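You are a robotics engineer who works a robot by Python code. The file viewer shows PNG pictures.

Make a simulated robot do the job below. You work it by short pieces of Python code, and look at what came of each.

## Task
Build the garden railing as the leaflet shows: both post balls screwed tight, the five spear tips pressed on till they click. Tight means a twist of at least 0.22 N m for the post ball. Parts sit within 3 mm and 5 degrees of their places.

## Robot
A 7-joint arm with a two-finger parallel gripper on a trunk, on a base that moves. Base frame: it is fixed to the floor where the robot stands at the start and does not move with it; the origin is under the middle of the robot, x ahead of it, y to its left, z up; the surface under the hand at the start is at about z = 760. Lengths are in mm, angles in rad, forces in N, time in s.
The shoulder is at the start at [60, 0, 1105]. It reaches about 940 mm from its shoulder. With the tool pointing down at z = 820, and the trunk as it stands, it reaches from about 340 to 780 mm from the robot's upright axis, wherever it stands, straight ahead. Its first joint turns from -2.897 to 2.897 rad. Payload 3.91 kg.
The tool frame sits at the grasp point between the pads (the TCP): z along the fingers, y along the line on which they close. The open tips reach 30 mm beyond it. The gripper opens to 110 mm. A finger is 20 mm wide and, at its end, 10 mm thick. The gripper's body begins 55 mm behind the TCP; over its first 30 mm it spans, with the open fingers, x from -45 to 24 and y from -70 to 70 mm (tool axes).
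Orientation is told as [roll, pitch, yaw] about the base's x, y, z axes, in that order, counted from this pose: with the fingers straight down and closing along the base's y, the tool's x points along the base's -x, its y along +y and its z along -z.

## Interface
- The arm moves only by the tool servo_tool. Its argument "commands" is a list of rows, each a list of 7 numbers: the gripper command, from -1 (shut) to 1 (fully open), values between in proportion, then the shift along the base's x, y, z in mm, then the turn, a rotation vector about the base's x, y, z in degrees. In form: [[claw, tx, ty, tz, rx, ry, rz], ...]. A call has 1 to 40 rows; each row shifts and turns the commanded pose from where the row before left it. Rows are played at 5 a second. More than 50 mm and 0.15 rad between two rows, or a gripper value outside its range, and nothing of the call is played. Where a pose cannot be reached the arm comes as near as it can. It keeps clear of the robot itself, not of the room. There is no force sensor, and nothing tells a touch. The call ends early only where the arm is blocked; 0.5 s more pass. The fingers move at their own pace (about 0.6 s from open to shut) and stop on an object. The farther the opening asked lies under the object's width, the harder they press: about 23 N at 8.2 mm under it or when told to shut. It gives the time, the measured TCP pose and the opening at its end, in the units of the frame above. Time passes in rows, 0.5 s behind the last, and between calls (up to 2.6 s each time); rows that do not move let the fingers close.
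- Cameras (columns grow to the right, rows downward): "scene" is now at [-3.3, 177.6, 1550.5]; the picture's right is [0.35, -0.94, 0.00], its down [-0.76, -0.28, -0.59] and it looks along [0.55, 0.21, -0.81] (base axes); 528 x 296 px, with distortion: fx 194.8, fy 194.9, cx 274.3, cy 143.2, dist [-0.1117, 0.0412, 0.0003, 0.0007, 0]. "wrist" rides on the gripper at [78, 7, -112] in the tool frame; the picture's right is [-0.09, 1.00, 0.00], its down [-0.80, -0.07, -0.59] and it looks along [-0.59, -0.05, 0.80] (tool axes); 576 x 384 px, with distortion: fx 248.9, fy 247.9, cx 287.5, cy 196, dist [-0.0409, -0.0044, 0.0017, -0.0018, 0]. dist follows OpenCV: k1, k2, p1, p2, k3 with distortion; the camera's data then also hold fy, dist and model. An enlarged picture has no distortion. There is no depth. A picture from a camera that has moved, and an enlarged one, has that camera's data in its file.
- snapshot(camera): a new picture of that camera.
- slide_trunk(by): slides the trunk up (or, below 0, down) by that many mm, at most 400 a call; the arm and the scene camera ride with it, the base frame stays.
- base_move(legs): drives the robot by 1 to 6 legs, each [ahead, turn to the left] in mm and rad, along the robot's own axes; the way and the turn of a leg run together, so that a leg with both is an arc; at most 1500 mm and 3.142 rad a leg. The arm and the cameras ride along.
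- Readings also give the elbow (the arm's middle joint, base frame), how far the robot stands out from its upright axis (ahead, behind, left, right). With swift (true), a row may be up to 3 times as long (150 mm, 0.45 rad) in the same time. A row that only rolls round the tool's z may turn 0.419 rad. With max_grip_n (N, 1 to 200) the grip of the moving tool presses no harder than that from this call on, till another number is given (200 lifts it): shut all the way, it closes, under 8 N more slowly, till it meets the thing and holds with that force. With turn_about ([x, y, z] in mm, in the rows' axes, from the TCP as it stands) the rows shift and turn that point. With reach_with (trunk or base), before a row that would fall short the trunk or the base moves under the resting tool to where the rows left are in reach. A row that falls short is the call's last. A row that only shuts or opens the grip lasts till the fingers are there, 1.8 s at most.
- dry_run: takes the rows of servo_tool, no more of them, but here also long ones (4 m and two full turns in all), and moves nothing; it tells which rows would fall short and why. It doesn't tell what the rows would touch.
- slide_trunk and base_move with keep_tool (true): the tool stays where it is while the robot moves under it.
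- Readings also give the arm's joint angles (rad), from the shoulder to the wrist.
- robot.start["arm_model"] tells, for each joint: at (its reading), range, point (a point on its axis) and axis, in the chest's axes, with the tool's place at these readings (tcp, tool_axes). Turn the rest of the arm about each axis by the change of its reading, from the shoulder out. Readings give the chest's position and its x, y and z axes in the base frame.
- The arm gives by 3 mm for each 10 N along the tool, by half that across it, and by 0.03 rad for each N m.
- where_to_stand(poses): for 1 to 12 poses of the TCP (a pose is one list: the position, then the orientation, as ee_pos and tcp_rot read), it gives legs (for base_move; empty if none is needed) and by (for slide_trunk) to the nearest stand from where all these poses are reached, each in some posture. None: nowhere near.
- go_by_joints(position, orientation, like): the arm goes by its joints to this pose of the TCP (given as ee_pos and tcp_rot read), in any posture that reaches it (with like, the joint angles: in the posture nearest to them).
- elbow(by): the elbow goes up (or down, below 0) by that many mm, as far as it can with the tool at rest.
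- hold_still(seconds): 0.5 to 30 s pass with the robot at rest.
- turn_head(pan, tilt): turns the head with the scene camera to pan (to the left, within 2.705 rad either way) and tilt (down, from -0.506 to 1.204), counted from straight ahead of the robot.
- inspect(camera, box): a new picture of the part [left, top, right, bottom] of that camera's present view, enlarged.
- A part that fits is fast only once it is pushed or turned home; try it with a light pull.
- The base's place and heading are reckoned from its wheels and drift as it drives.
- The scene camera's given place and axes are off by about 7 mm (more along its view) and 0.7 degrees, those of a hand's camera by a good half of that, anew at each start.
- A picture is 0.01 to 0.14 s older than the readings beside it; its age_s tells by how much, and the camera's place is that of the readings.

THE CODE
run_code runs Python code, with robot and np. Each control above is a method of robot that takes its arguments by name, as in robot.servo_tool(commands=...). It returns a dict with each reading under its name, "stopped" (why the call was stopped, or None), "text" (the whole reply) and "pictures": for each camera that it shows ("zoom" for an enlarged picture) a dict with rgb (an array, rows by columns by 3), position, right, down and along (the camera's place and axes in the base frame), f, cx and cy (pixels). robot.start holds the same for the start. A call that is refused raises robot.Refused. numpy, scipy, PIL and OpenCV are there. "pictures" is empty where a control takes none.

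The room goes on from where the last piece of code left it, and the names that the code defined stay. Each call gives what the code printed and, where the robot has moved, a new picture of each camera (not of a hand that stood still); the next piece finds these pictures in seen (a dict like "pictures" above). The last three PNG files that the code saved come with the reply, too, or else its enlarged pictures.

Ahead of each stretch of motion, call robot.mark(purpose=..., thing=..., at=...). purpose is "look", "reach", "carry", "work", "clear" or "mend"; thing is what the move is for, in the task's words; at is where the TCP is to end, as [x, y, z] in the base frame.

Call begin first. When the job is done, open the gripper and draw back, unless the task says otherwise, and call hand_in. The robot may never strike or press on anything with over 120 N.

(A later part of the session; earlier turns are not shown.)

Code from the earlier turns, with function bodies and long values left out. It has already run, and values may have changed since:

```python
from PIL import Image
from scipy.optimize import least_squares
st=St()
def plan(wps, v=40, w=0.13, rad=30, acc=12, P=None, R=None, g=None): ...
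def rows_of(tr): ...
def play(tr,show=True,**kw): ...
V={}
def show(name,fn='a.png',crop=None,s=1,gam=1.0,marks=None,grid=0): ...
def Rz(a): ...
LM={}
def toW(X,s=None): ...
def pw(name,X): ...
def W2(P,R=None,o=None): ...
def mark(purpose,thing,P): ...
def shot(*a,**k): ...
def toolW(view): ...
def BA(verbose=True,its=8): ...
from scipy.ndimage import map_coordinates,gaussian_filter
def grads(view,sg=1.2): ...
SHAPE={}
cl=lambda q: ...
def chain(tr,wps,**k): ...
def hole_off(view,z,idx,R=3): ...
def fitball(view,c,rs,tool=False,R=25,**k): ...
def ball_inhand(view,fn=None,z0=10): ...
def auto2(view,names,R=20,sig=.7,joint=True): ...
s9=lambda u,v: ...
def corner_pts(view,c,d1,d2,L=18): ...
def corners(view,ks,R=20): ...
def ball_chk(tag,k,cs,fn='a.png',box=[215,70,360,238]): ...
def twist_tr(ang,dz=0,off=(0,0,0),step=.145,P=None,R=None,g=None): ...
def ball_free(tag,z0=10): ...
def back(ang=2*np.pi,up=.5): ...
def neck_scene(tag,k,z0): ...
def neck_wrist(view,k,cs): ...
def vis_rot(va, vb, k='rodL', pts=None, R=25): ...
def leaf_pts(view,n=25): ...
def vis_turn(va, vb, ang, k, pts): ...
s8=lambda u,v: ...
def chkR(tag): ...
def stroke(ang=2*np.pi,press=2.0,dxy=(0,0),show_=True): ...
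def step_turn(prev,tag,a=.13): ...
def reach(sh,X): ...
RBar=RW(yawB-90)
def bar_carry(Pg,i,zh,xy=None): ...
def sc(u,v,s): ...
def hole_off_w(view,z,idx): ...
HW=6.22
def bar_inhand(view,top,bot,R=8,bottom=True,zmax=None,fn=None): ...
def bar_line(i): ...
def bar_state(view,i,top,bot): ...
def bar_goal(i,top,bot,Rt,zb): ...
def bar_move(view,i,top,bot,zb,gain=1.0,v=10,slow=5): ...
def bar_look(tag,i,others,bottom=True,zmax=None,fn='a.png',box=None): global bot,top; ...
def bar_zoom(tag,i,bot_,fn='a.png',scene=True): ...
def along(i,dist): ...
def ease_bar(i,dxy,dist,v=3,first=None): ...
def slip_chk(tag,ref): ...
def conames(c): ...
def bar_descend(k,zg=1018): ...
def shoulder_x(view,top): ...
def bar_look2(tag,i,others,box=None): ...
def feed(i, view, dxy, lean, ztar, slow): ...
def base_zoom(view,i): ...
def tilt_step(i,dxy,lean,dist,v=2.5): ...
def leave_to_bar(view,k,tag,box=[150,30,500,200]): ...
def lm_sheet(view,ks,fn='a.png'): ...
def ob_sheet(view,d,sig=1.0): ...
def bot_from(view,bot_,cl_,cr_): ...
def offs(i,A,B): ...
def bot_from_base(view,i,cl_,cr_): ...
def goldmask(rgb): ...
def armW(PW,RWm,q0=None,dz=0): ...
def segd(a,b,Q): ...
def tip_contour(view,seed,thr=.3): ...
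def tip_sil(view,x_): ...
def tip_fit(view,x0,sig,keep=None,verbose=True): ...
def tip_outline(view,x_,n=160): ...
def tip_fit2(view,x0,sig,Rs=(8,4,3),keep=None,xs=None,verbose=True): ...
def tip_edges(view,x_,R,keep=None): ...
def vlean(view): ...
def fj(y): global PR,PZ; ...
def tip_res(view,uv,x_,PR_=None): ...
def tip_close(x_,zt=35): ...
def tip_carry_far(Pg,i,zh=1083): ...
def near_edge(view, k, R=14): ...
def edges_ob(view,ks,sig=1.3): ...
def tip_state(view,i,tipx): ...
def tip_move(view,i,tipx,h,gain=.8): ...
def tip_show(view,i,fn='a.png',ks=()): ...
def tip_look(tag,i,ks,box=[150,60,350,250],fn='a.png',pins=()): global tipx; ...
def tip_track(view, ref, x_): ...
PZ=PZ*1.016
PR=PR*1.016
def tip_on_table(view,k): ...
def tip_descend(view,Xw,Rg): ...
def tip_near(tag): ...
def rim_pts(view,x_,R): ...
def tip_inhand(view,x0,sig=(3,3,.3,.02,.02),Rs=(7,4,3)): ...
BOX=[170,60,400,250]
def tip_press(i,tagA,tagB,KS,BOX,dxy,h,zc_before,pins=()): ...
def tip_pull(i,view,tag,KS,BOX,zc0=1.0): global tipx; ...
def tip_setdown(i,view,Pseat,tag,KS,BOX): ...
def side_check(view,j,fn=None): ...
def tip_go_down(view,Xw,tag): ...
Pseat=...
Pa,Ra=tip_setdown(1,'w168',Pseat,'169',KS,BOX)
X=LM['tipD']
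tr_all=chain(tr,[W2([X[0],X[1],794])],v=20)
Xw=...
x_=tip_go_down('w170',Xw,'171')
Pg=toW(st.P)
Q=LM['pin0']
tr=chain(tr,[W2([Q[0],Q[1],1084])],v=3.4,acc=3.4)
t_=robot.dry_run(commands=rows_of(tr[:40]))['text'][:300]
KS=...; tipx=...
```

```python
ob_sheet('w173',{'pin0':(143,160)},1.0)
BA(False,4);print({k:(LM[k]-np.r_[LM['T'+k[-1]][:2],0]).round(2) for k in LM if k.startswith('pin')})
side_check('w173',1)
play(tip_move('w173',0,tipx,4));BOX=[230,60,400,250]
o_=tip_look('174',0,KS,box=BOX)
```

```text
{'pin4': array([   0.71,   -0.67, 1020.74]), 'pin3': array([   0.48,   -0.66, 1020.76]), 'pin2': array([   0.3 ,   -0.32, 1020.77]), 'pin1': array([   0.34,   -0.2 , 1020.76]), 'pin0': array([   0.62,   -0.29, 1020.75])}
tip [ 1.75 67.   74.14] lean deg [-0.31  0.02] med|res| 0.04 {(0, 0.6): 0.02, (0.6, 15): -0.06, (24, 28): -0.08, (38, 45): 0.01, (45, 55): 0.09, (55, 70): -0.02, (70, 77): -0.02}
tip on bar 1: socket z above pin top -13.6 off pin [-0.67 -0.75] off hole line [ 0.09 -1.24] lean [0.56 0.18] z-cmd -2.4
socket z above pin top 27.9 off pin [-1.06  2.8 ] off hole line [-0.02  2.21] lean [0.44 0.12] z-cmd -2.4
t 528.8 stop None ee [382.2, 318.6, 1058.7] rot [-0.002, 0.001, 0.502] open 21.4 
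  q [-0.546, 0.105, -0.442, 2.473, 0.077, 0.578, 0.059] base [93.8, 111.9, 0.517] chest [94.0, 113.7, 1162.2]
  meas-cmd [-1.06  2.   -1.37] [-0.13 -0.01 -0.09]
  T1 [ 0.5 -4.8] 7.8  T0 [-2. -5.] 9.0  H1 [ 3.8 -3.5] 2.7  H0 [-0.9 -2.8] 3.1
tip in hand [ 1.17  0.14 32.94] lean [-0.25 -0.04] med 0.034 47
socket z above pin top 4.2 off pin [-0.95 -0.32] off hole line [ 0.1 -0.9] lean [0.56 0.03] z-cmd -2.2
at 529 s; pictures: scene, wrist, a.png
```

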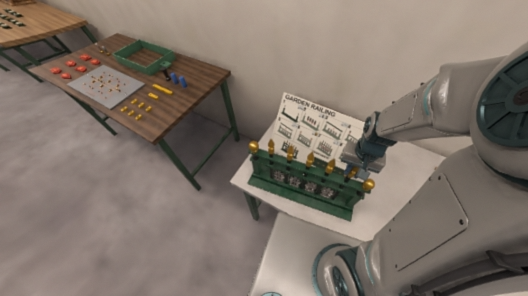

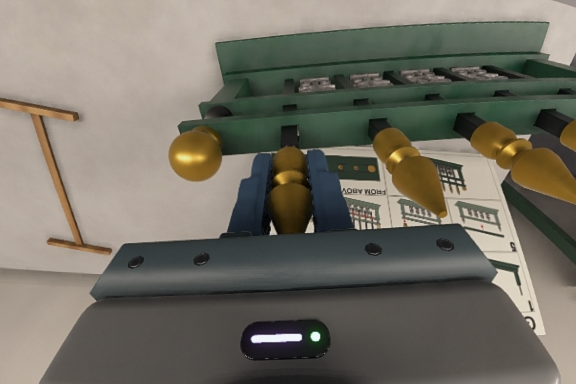

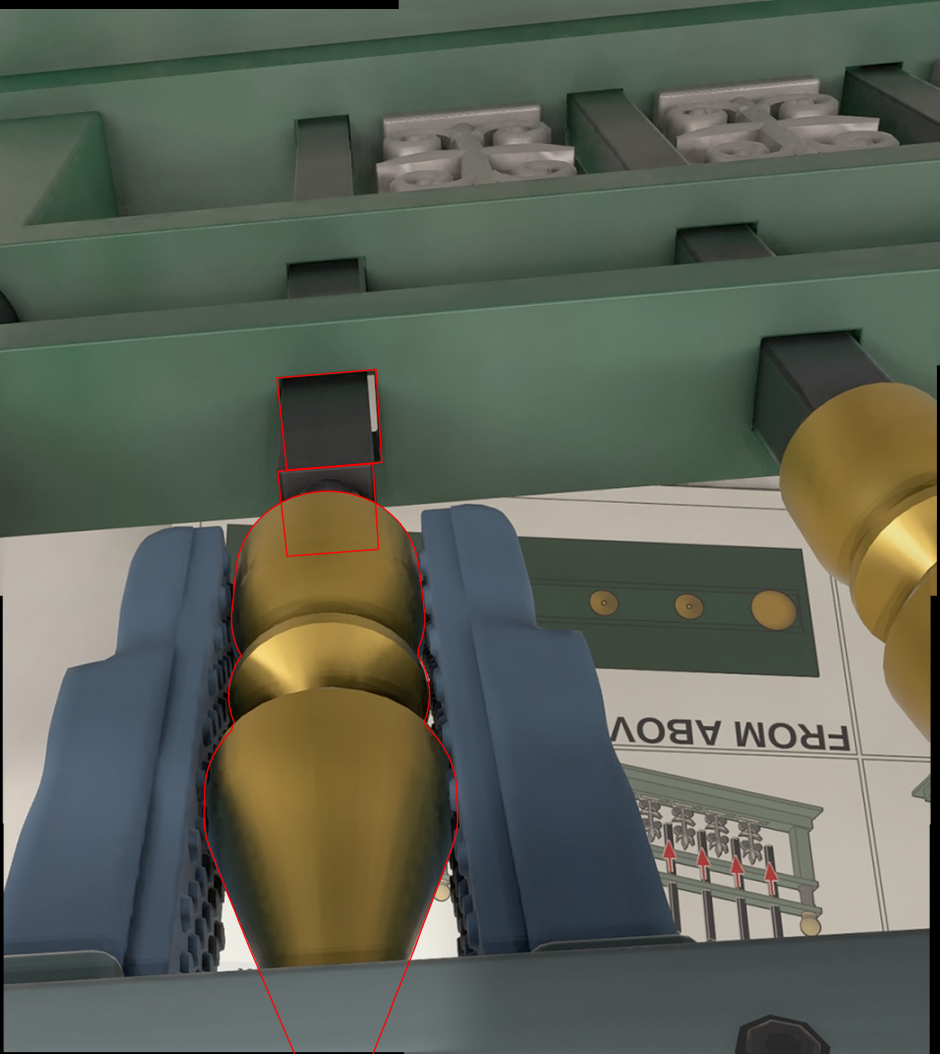

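```python
ok=tip_press(0,'175','176',KS,BOX,(0.4,0.4),4.2,-2.0)
if ok:
    tip_show('w176',0,'c.png')
    o_,Pseat=tip_pull(0,'w176','177',KS,BOX,zc0=-2.5)
```

```text
t 530.5 stop None ee [382.4, 319.9, 1048.8] rot [-0.002, -0.001, 0.502] open 21.4 
  q [-0.627, 0.141, -0.527, 2.48, 0.133, 0.545, 0.005] base [93.8, 111.9, 0.517] chest [93.2, 114.0, 1162.6]
  meas-cmd [-1.15  2.8  -1.07] [-0.07 -0.11 -0.09]
  T1 [-1.3 10.7] 8.2  T0 [-1.9  9.2] 10.4  H1 [4.1 6.1] 2.9  H0 [5.2 5.9] 3.0
tip in hand [ 1.41  0.11 32.94] lean [-0.6   0.03] med 0.029 47
socket z above pin top -4.5 off pin [-0.96  0.4 ] off hole line [ 0.09 -0.16] lean [0.83 0.13] z-cmd -0.7
t 532.3 stop None ee [384.5, 320.2, 1035.7] rot [-0.003, -0.003, 0.5] open 22.0 
  q [-0.599, 0.187, -0.508, 2.487, 0.187, 0.494, -0.049] base [93.8, 111.9, 0.517] chest [92.9, 113.3, 1161.6]
  meas-cmd [0.49 3.11 5.22] [-0.07 -0.23 -0.21]
  T1 [-4.3  2.6] 8.3  T0 [-1.3  0.7] 9.3  H1 [4.3 2.2] 3.3  H0 [1.4 2.1] 3.5
tip in hand [ 1.21  0.12 32.94] lean [-2.92  0.  ] med 0.03 40
socket z above pin top -19.1 off pin [1.42 0.13] off hole line [ 2.48 -0.43] lean [2.94 0.25] z-cmd 4.1
tip in hand [ 2.17  0.18 30.39] lean [-0.02  0.15] med 0.038 44
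socket z above pin top -16.6 off pin [0.46 0.06] off hole line [ 1.51 -0.5 ] lean [0.05 0.02] z-cmd 4.1
t 533.6 stop None ee [385.2, 319.4, 1045.4] rot [-0.002, -0.001, 0.5] open 21.5 
  q [-0.611, 0.154, -0.52, 2.484, 0.147, 0.531, -0.014] base [93.8, 111.9, 0.517] chest [93.7, 113.1, 1163.4]
  meas-cmd [ 1.29  2.29 -2.65] [-0.07 -0.11 -0.21]
  T1 [ 8.7 -0.2] 8.6  T0 [ 8.3 -0.5] 8.8  H1 [8.  0.7] 3.3  H0 [9.2 0.4] 3.2
tip in hand [ 1.67  0.16 30.39] lean [-1.34  0.35] med 0.028 42
socket z above pin top -6.8 off pin [-0.38 -0.47] off hole line [ 0.67 -1.03] lean [1.52 0.55] z-cmd -3.7
at 534 s; pictures: scene, wrist, b.png, c.png, a.png
```

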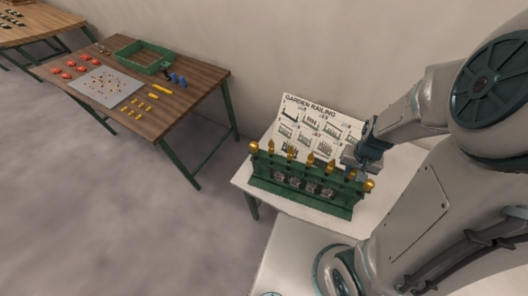

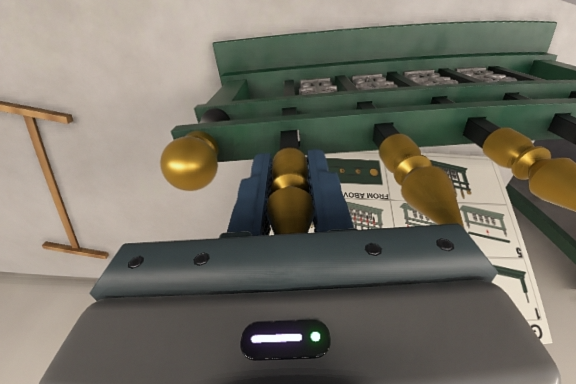

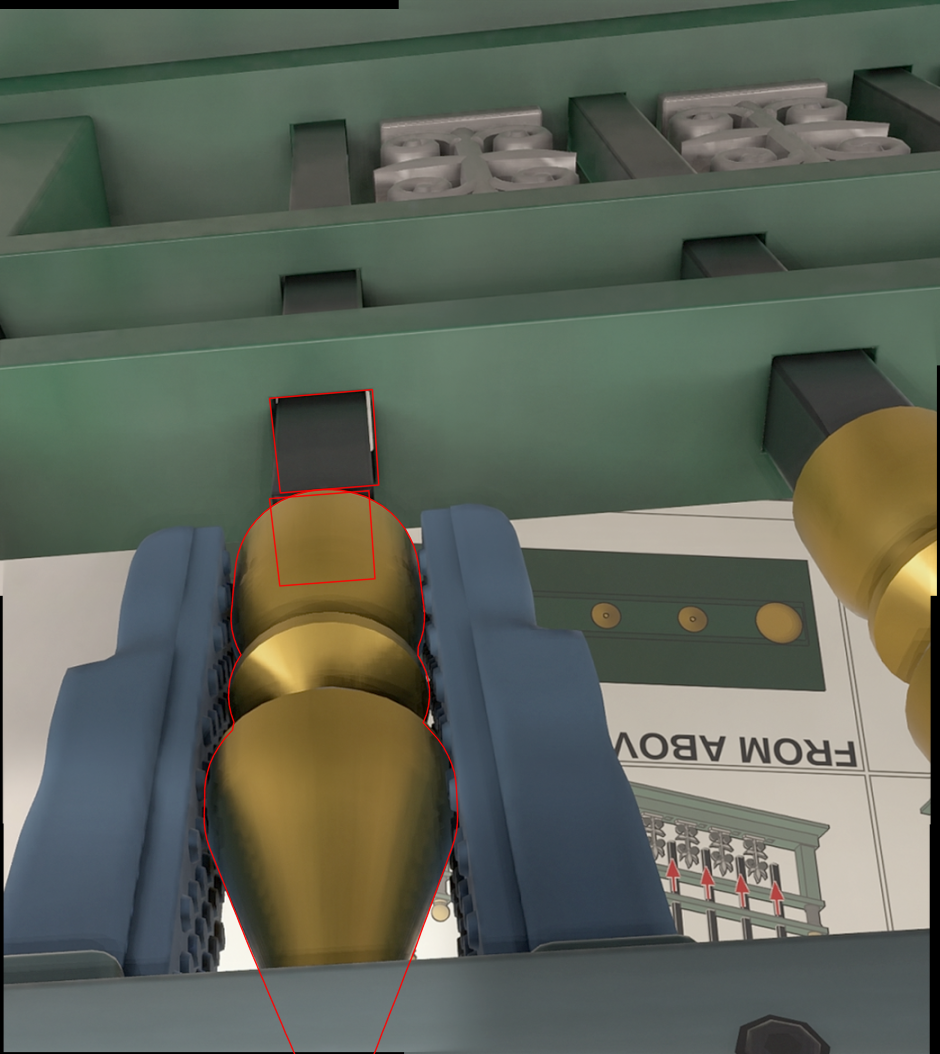

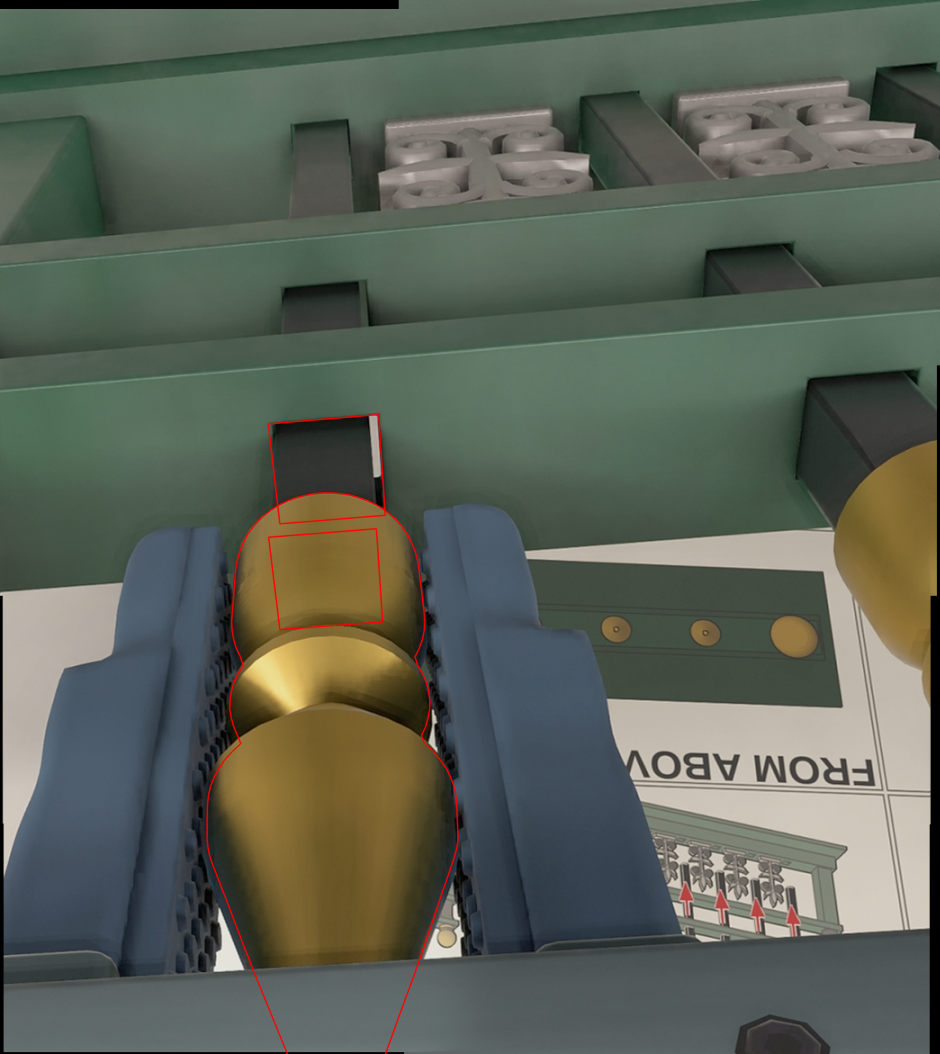

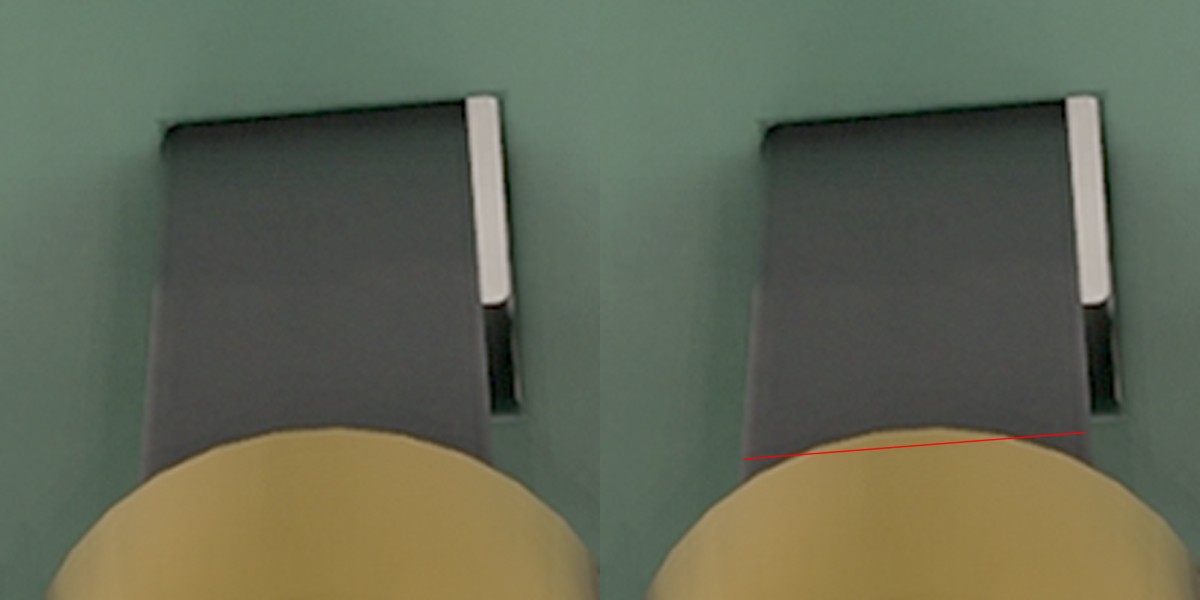

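```python
Pa,Ra=tip_setdown(0,'w177',Pseat,'178',KS,[200,60,440,250])
Pe=np.array([485,20,1150.])
mark('clear','spear tip',Pe)
tr=plan([W2(Pa+[0,0,78]),W2(Pa+[3,-30,108],RBar,50),W2(Pe,RBar,110)],rad=25,acc=12)
print(len(tr),np.array([toW(a[0]) for a in tr]).round(0).tolist())
t_=robot.dry_run(commands=rows_of(tr[:40]))['text'][:300];print(t_)
if 'every row' in t_:
    play(tr)
    shot('w179','wrist',[320,50,576,200],sc=5);show('w179','a.png',s=1,gam=.7,marks=[pw('w179',cl(SHAPE['T0'](LM['T%d'%j]))) for j in range(5)])
    shot('s179','scene',[235,125,390,230],sc=6);show('s179','c.png',s=1.6,gam=.7)
```

```text
T1 [ 7.4 -3.5] 8.7  T0 [ 1.9 -2.7] 9.5  H1 [ 7.  -4.3] 3.4  H0 [ 6.2 -3.9] 3.1
tip in hand [ 2.38  0.76 29.68] lean [-0.03  0.24] med 0.03 44
socket z above pin top -15.8 off pin [0.04 0.13] off hole line [ 1.08 -0.41] lean [0.29 0.31] z-cmd -3.1
9 [[473.0, 159.0, 1045.0], [473.0, 159.0, 1066.0], [473.0, 158.0, 1097.0], [475.0, 145.0, 1126.0], [477.0, 116.0, 1142.0], [480.0, 82.0, 1146.0], [482.0, 51.0, 1148.0], [484.0, 30.0, 1149.0], [485.0, 20.0, 1150.0]]
every row is in reach
t 537.5 stop None ee [443.4, 194.7, 1152.6] rot [0.001, 0.003, 0.502] open 109.9 
  q [-0.456, -0.119, -0.752, 2.325, -0.105, 0.911, -0.211] base [93.8, 111.9, 0.517] chest [93.9, 113.0, 1163.5]
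  meas-cmd [-2.26  1.18  2.6 ] [-0.03  0.18 -0.1 ]
at 537 s; pictures: scene, wrist, b.png, a.png, c.png
```

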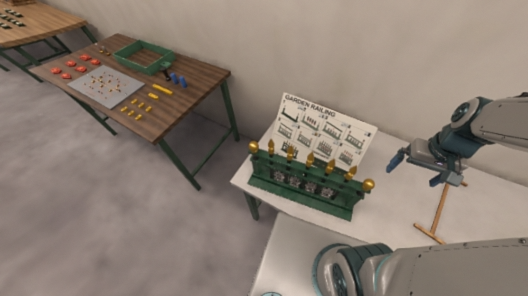

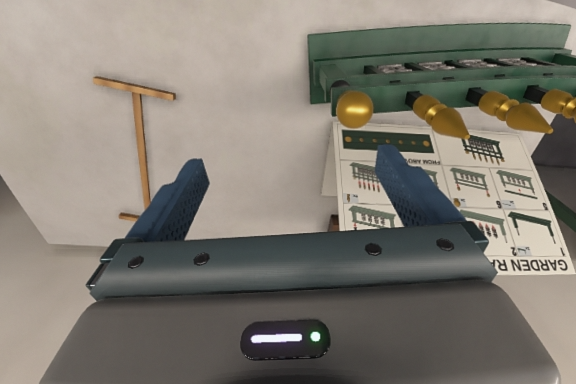

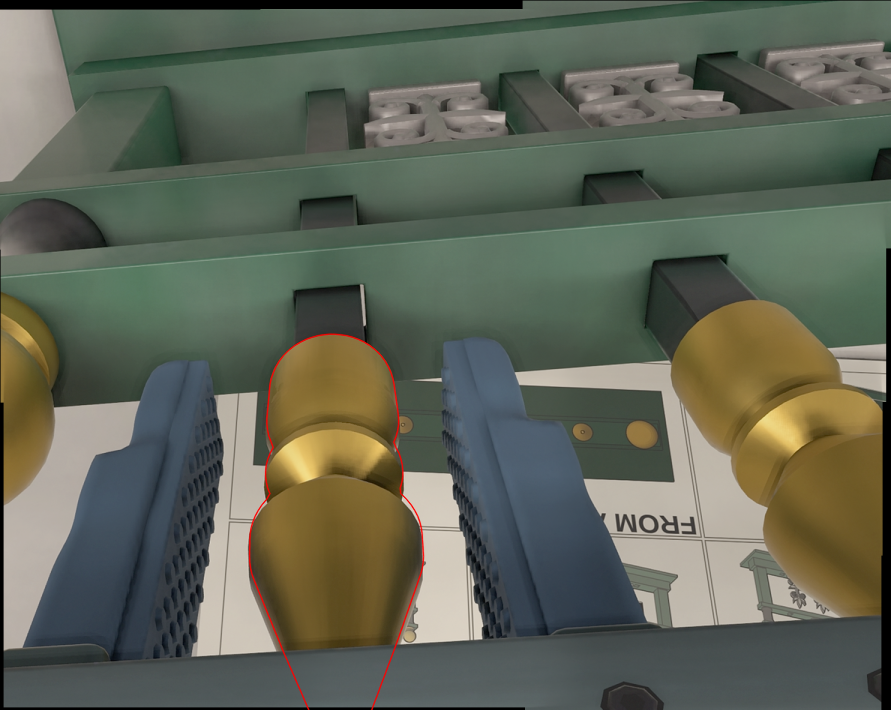

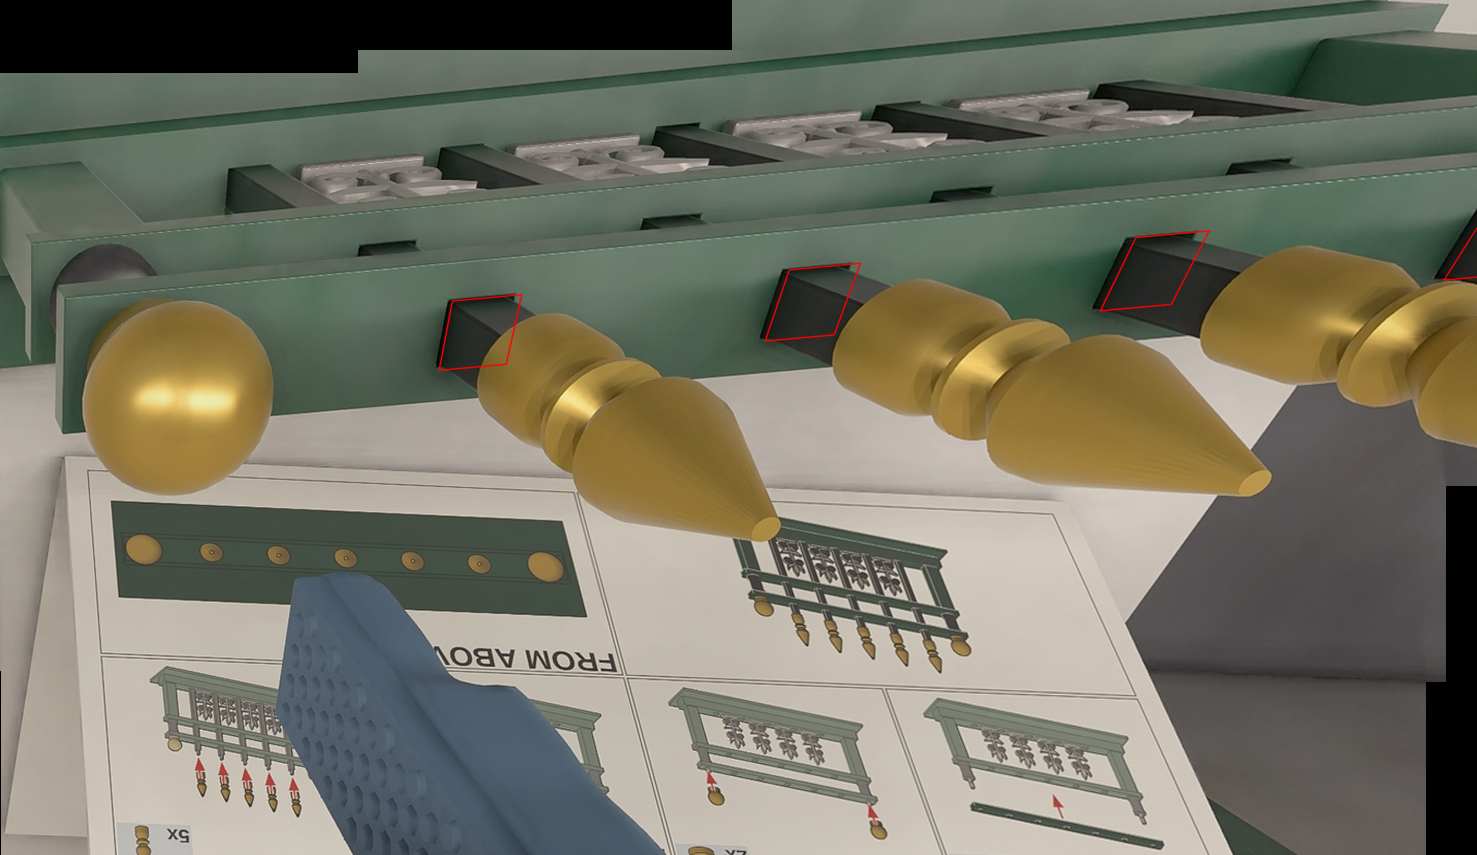

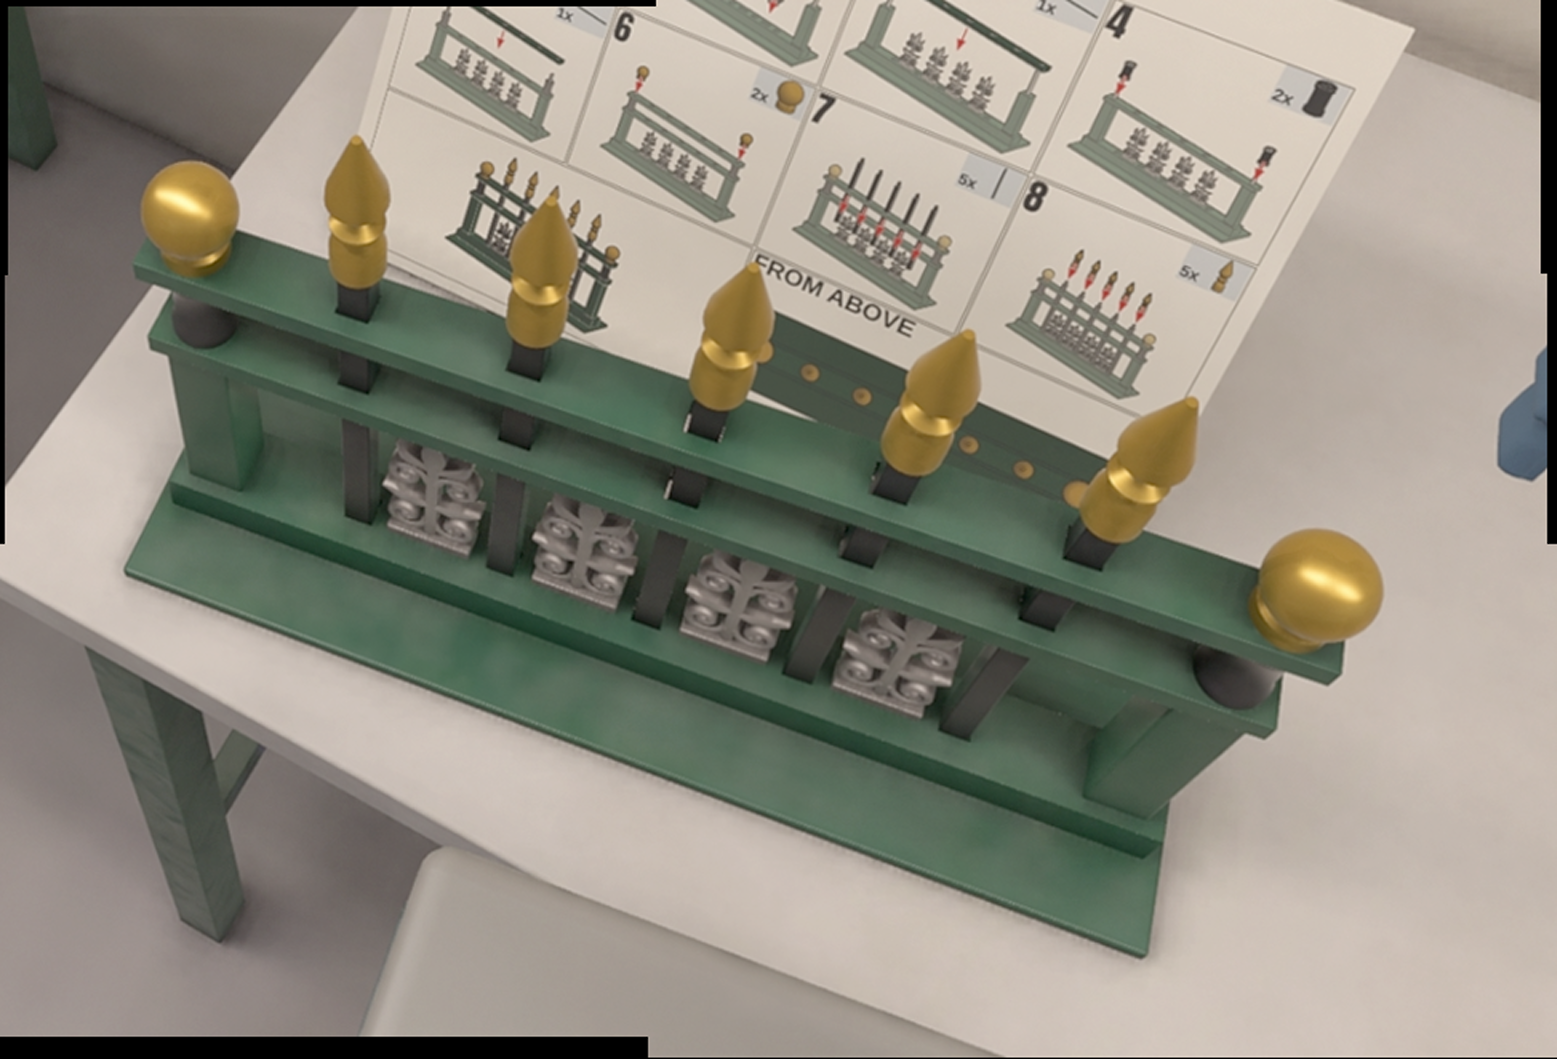

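```python
edges_ob('w179',['T0','T1','T2','H0','H1','H2']);BA(False,4)
PZb,PRb=PZ.copy(),PR.copy()
def world_to_x(view,y):
    Pt,Rt=toolW(view);a=Rt.T@np.r_[y[3:5],1.];return np.r_[Rt.T@(y[:3]-Pt),a[:2]/-a[2]]
def multi_fit(j,views):
    global PZ,PR
    y=np.r_[LM['pin%d'%j]-[0.3,0,14.9],0,0,1.]
    for R_ in (7,4,3):
        PZ,PR=PZb*y[5],PRb*y[5];E={}
        for v_ in views:
            x_=world_to_x(v_,y);c_,nr=tip_outline(v_,x_);gx,gy=grads(v_);s_=np.arange(-R_,R_+.01,.2);H_,W_=V[v_]['rgb'].shape[:2]
            ok=(c_[:,0]>25)&(c_[:,0]<W_-45)&(c_[:,1]<V[v_]['cy']+V[v_]['f']*(0.145-0.058*(c_[:,0]-V[v_]['cx'])/V[v_]['f']))&(c_[:,1]<H_-20);c_,nr=c_[ok],nr[ok]
            Q=c_[:,None]+s_[None,:,None]*nr[:,None];co=[Q[...,1],Q[...,0]]
            d=np.sqrt(sum((map_coordinates(gx[k],co,order=1)*nr[:,None,0]+map_coordinates(gy[k],co,order=1)*nr[:,None,1])**2 for k in range(3)));E[v_]=c_+s_[d.argmax(1)][:,None]*nr
        def f_(y):
            global PZ,PR
            PZ,PR=PZb*y[5],PRb*y[5];return np.concatenate([tip_res(v_,E[v_],world_to_x(v_,y))[0]/.1 for v_ in views])
        y=least_squares(f_,y,loss='soft_l1',x_scale=[1,1,1,.02,.02,.01]).x
    r_=f_(y)*.1;PZ,PR=PZb,PRb;T_,dl=bar_line(j)
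    print('bar',j,'socket above shoulder %.2f'%(y[2]-LM['pin%d'%j][2]+14.9),'off hole line',(y[:3]-(T_+dl*(y[2]-T_[2])/dl[2]))[:2].round(2),'lean',np.degrees(y[3:5]).round(2),'scale %.3f'%y[5],'apex z %.1f'%(y[2]+PZb[-1]*y[5]),'med res %.3f'%np.median(np.abs(r_)))
for j,vs in ((0,['w178','w179']),(1,['w169','w173','w178','w179']),(2,['w160','w164','w179']),(3,['w151','w155']),(4,['w142','w146'])): multi_fit(j,vs)
# shoulder height of a bare bar, drawn into a side view
ims=[]
for v_,j in (('w164',0),('w155',1),('w146',2)):
    Q=LM['pin%d'%j];sq=np.array([[1,1],[1,-1],[-1,-1],[-1,1]])*HW@Rz(np.radians(7.7))[:2,:2].T;pl=pw(v_,cl(np.c_[Q[:2]+sq,np.full(4,Q[2]-14.9)]));c_=pl.mean(0).astype(int)
    ims.append(show(v_,None,crop=(c_[0]-90,c_[1]-70,c_[0]+70,c_[1]+100),s=3,gam=.6,marks=[pl,pw(v_,Q)]))
Image.fromarray(np.hstack(ims)).save('a.png')
```

```text
T0 [-4.7 -0.7] 7.2  T1 [-7.2 -0.1] 7.5  T2 [-10.6   1. ] 9.4  H0 [-3.2 -0.4] 4.0  H1 [-4.2 -0. ] 3.9  H2 [-4.6  0.2] 4.5
bar 0 socket above shoulder 0.35 off hole line [ 0.25 -0.39] lean [1.   0.25] scale 1.001 apex z 1084.2 med res 0.087
bar 1 socket above shoulder -0.03 off hole line [ 0.46 -0.75] lean [0.21 0.3 ] scale 1.006 apex z 1084.2 med res 0.104
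bar 2 socket above shoulder -0.37 off hole line [ 0.76 -0.36] lean [-0.41  0.17] scale 1.007 apex z 1084.0 med res 0.087
bar 3 socket above shoulder -0.48 off hole line [ 0.72 -0.53] lean [0.35 0.29] scale 1.004 apex z 1083.6 med res 0.103
bar 4 socket above shoulder -0.61 off hole line [ 0.84 -0.56] lean [0.33 0.01] scale 1.006 apex z 1083.6 med res 0.077
at 537 s; pictures: a.png
```

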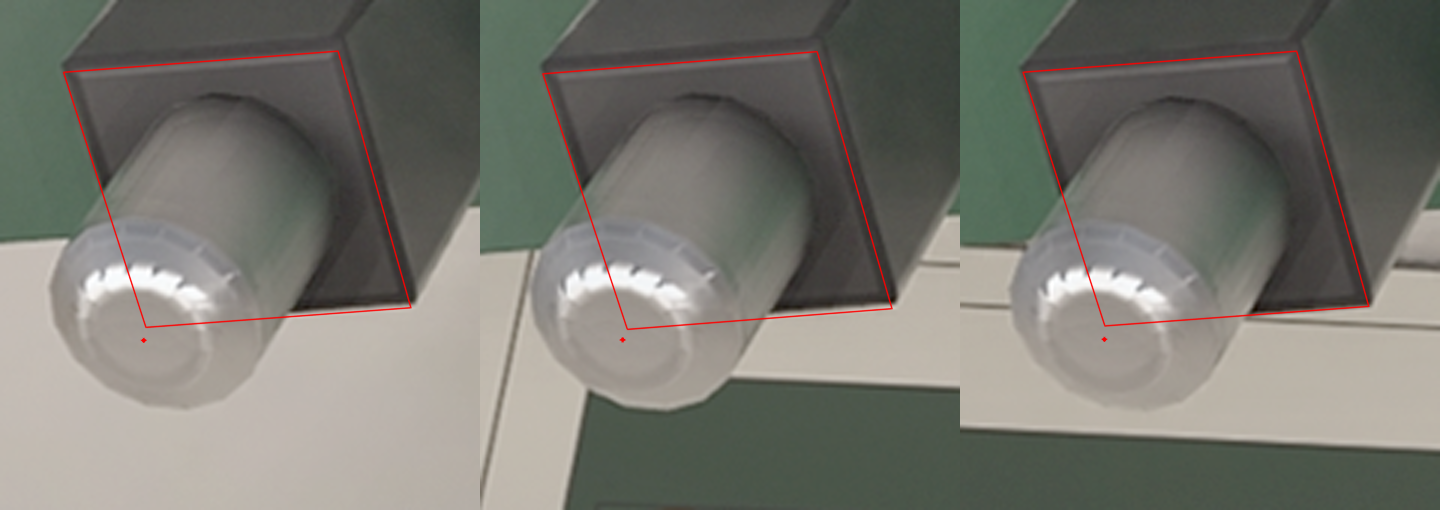

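```python
shot('s180','scene',[215,70,500,260],sc=4)
show('s180','a.png',s=1.1,gam=.75,marks=[pw('s180',LM[k]) for k in ('lfTR','lfTL','lfBR','lfBL','plFR','plFL','plBR','cFL','cFR','tipA','tipB','tipD','tipE')])
print(st.r['text'])
```

```text
time_s: 537.5
ee_pos: [443.4, 194.7, 1152.6]
tcp_rot: [0.001, 0.003, 0.502]
opening: 109.9
joint angles: [-0.456, -0.119, -0.752, 2.325, -0.105, 0.911, -0.211]
elbow: [156.2, 115.9, 1544.8]
joints allow a turn about the tool's z of: [3.316, -4.014]
trunk travel left (down, up): [-608.0, 2.0]
robot x, y, heading: [93.8, 111.9, 0.517]
stands out: [398.0, 251.0, 268.0, 258.0]
chest position: [93.9, 113.0, 1163.5]
chest axes: [[0.8692, 0.4944, -0.0001], [-0.4944, 0.8692, -0.0001], [0.0, 0.0002, 1.0]]
head pan, tilt: [0.36, 0.939]
at 537 s; pictures: a.png
```

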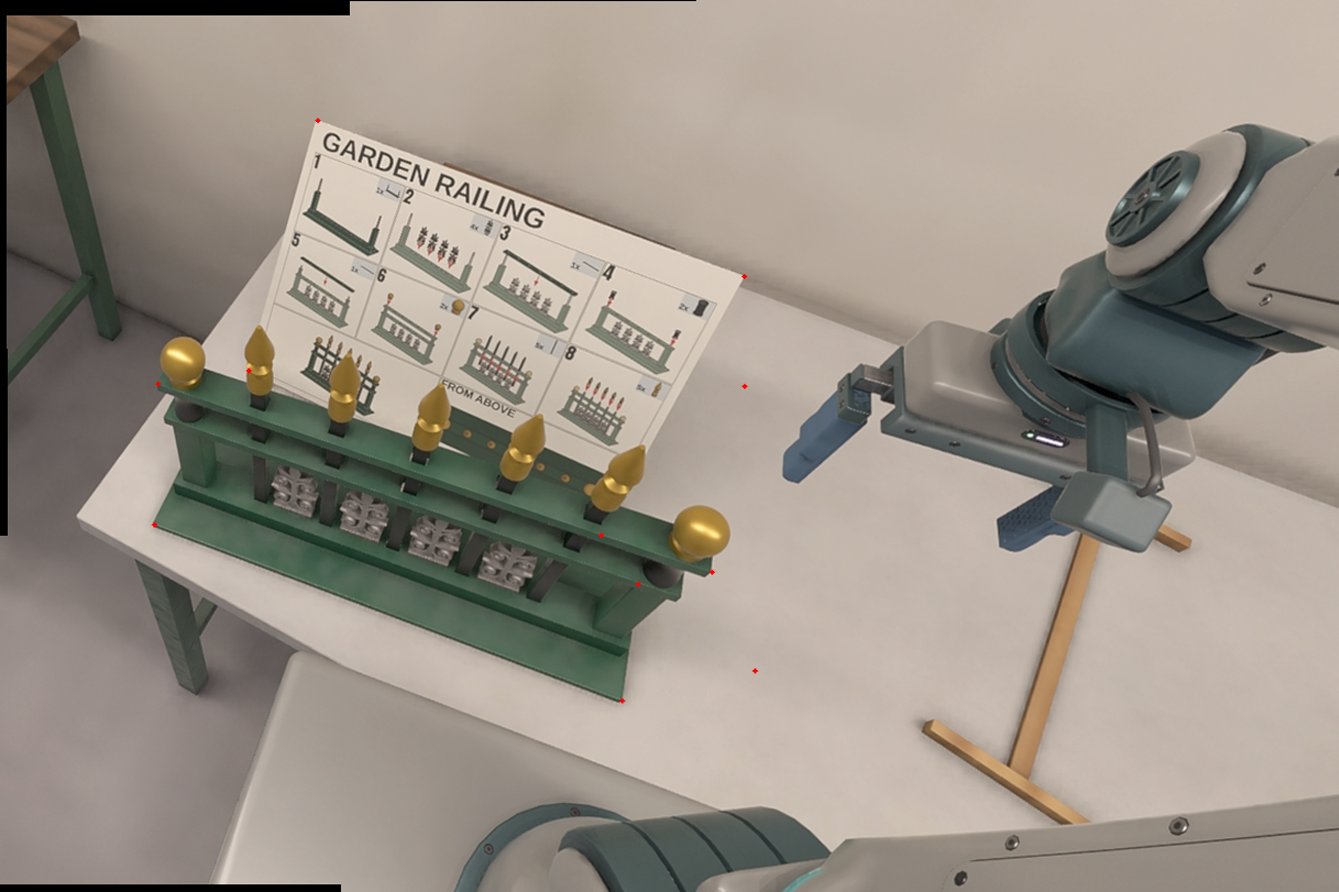

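Request:
hand_in()

```text
Handed in.
```

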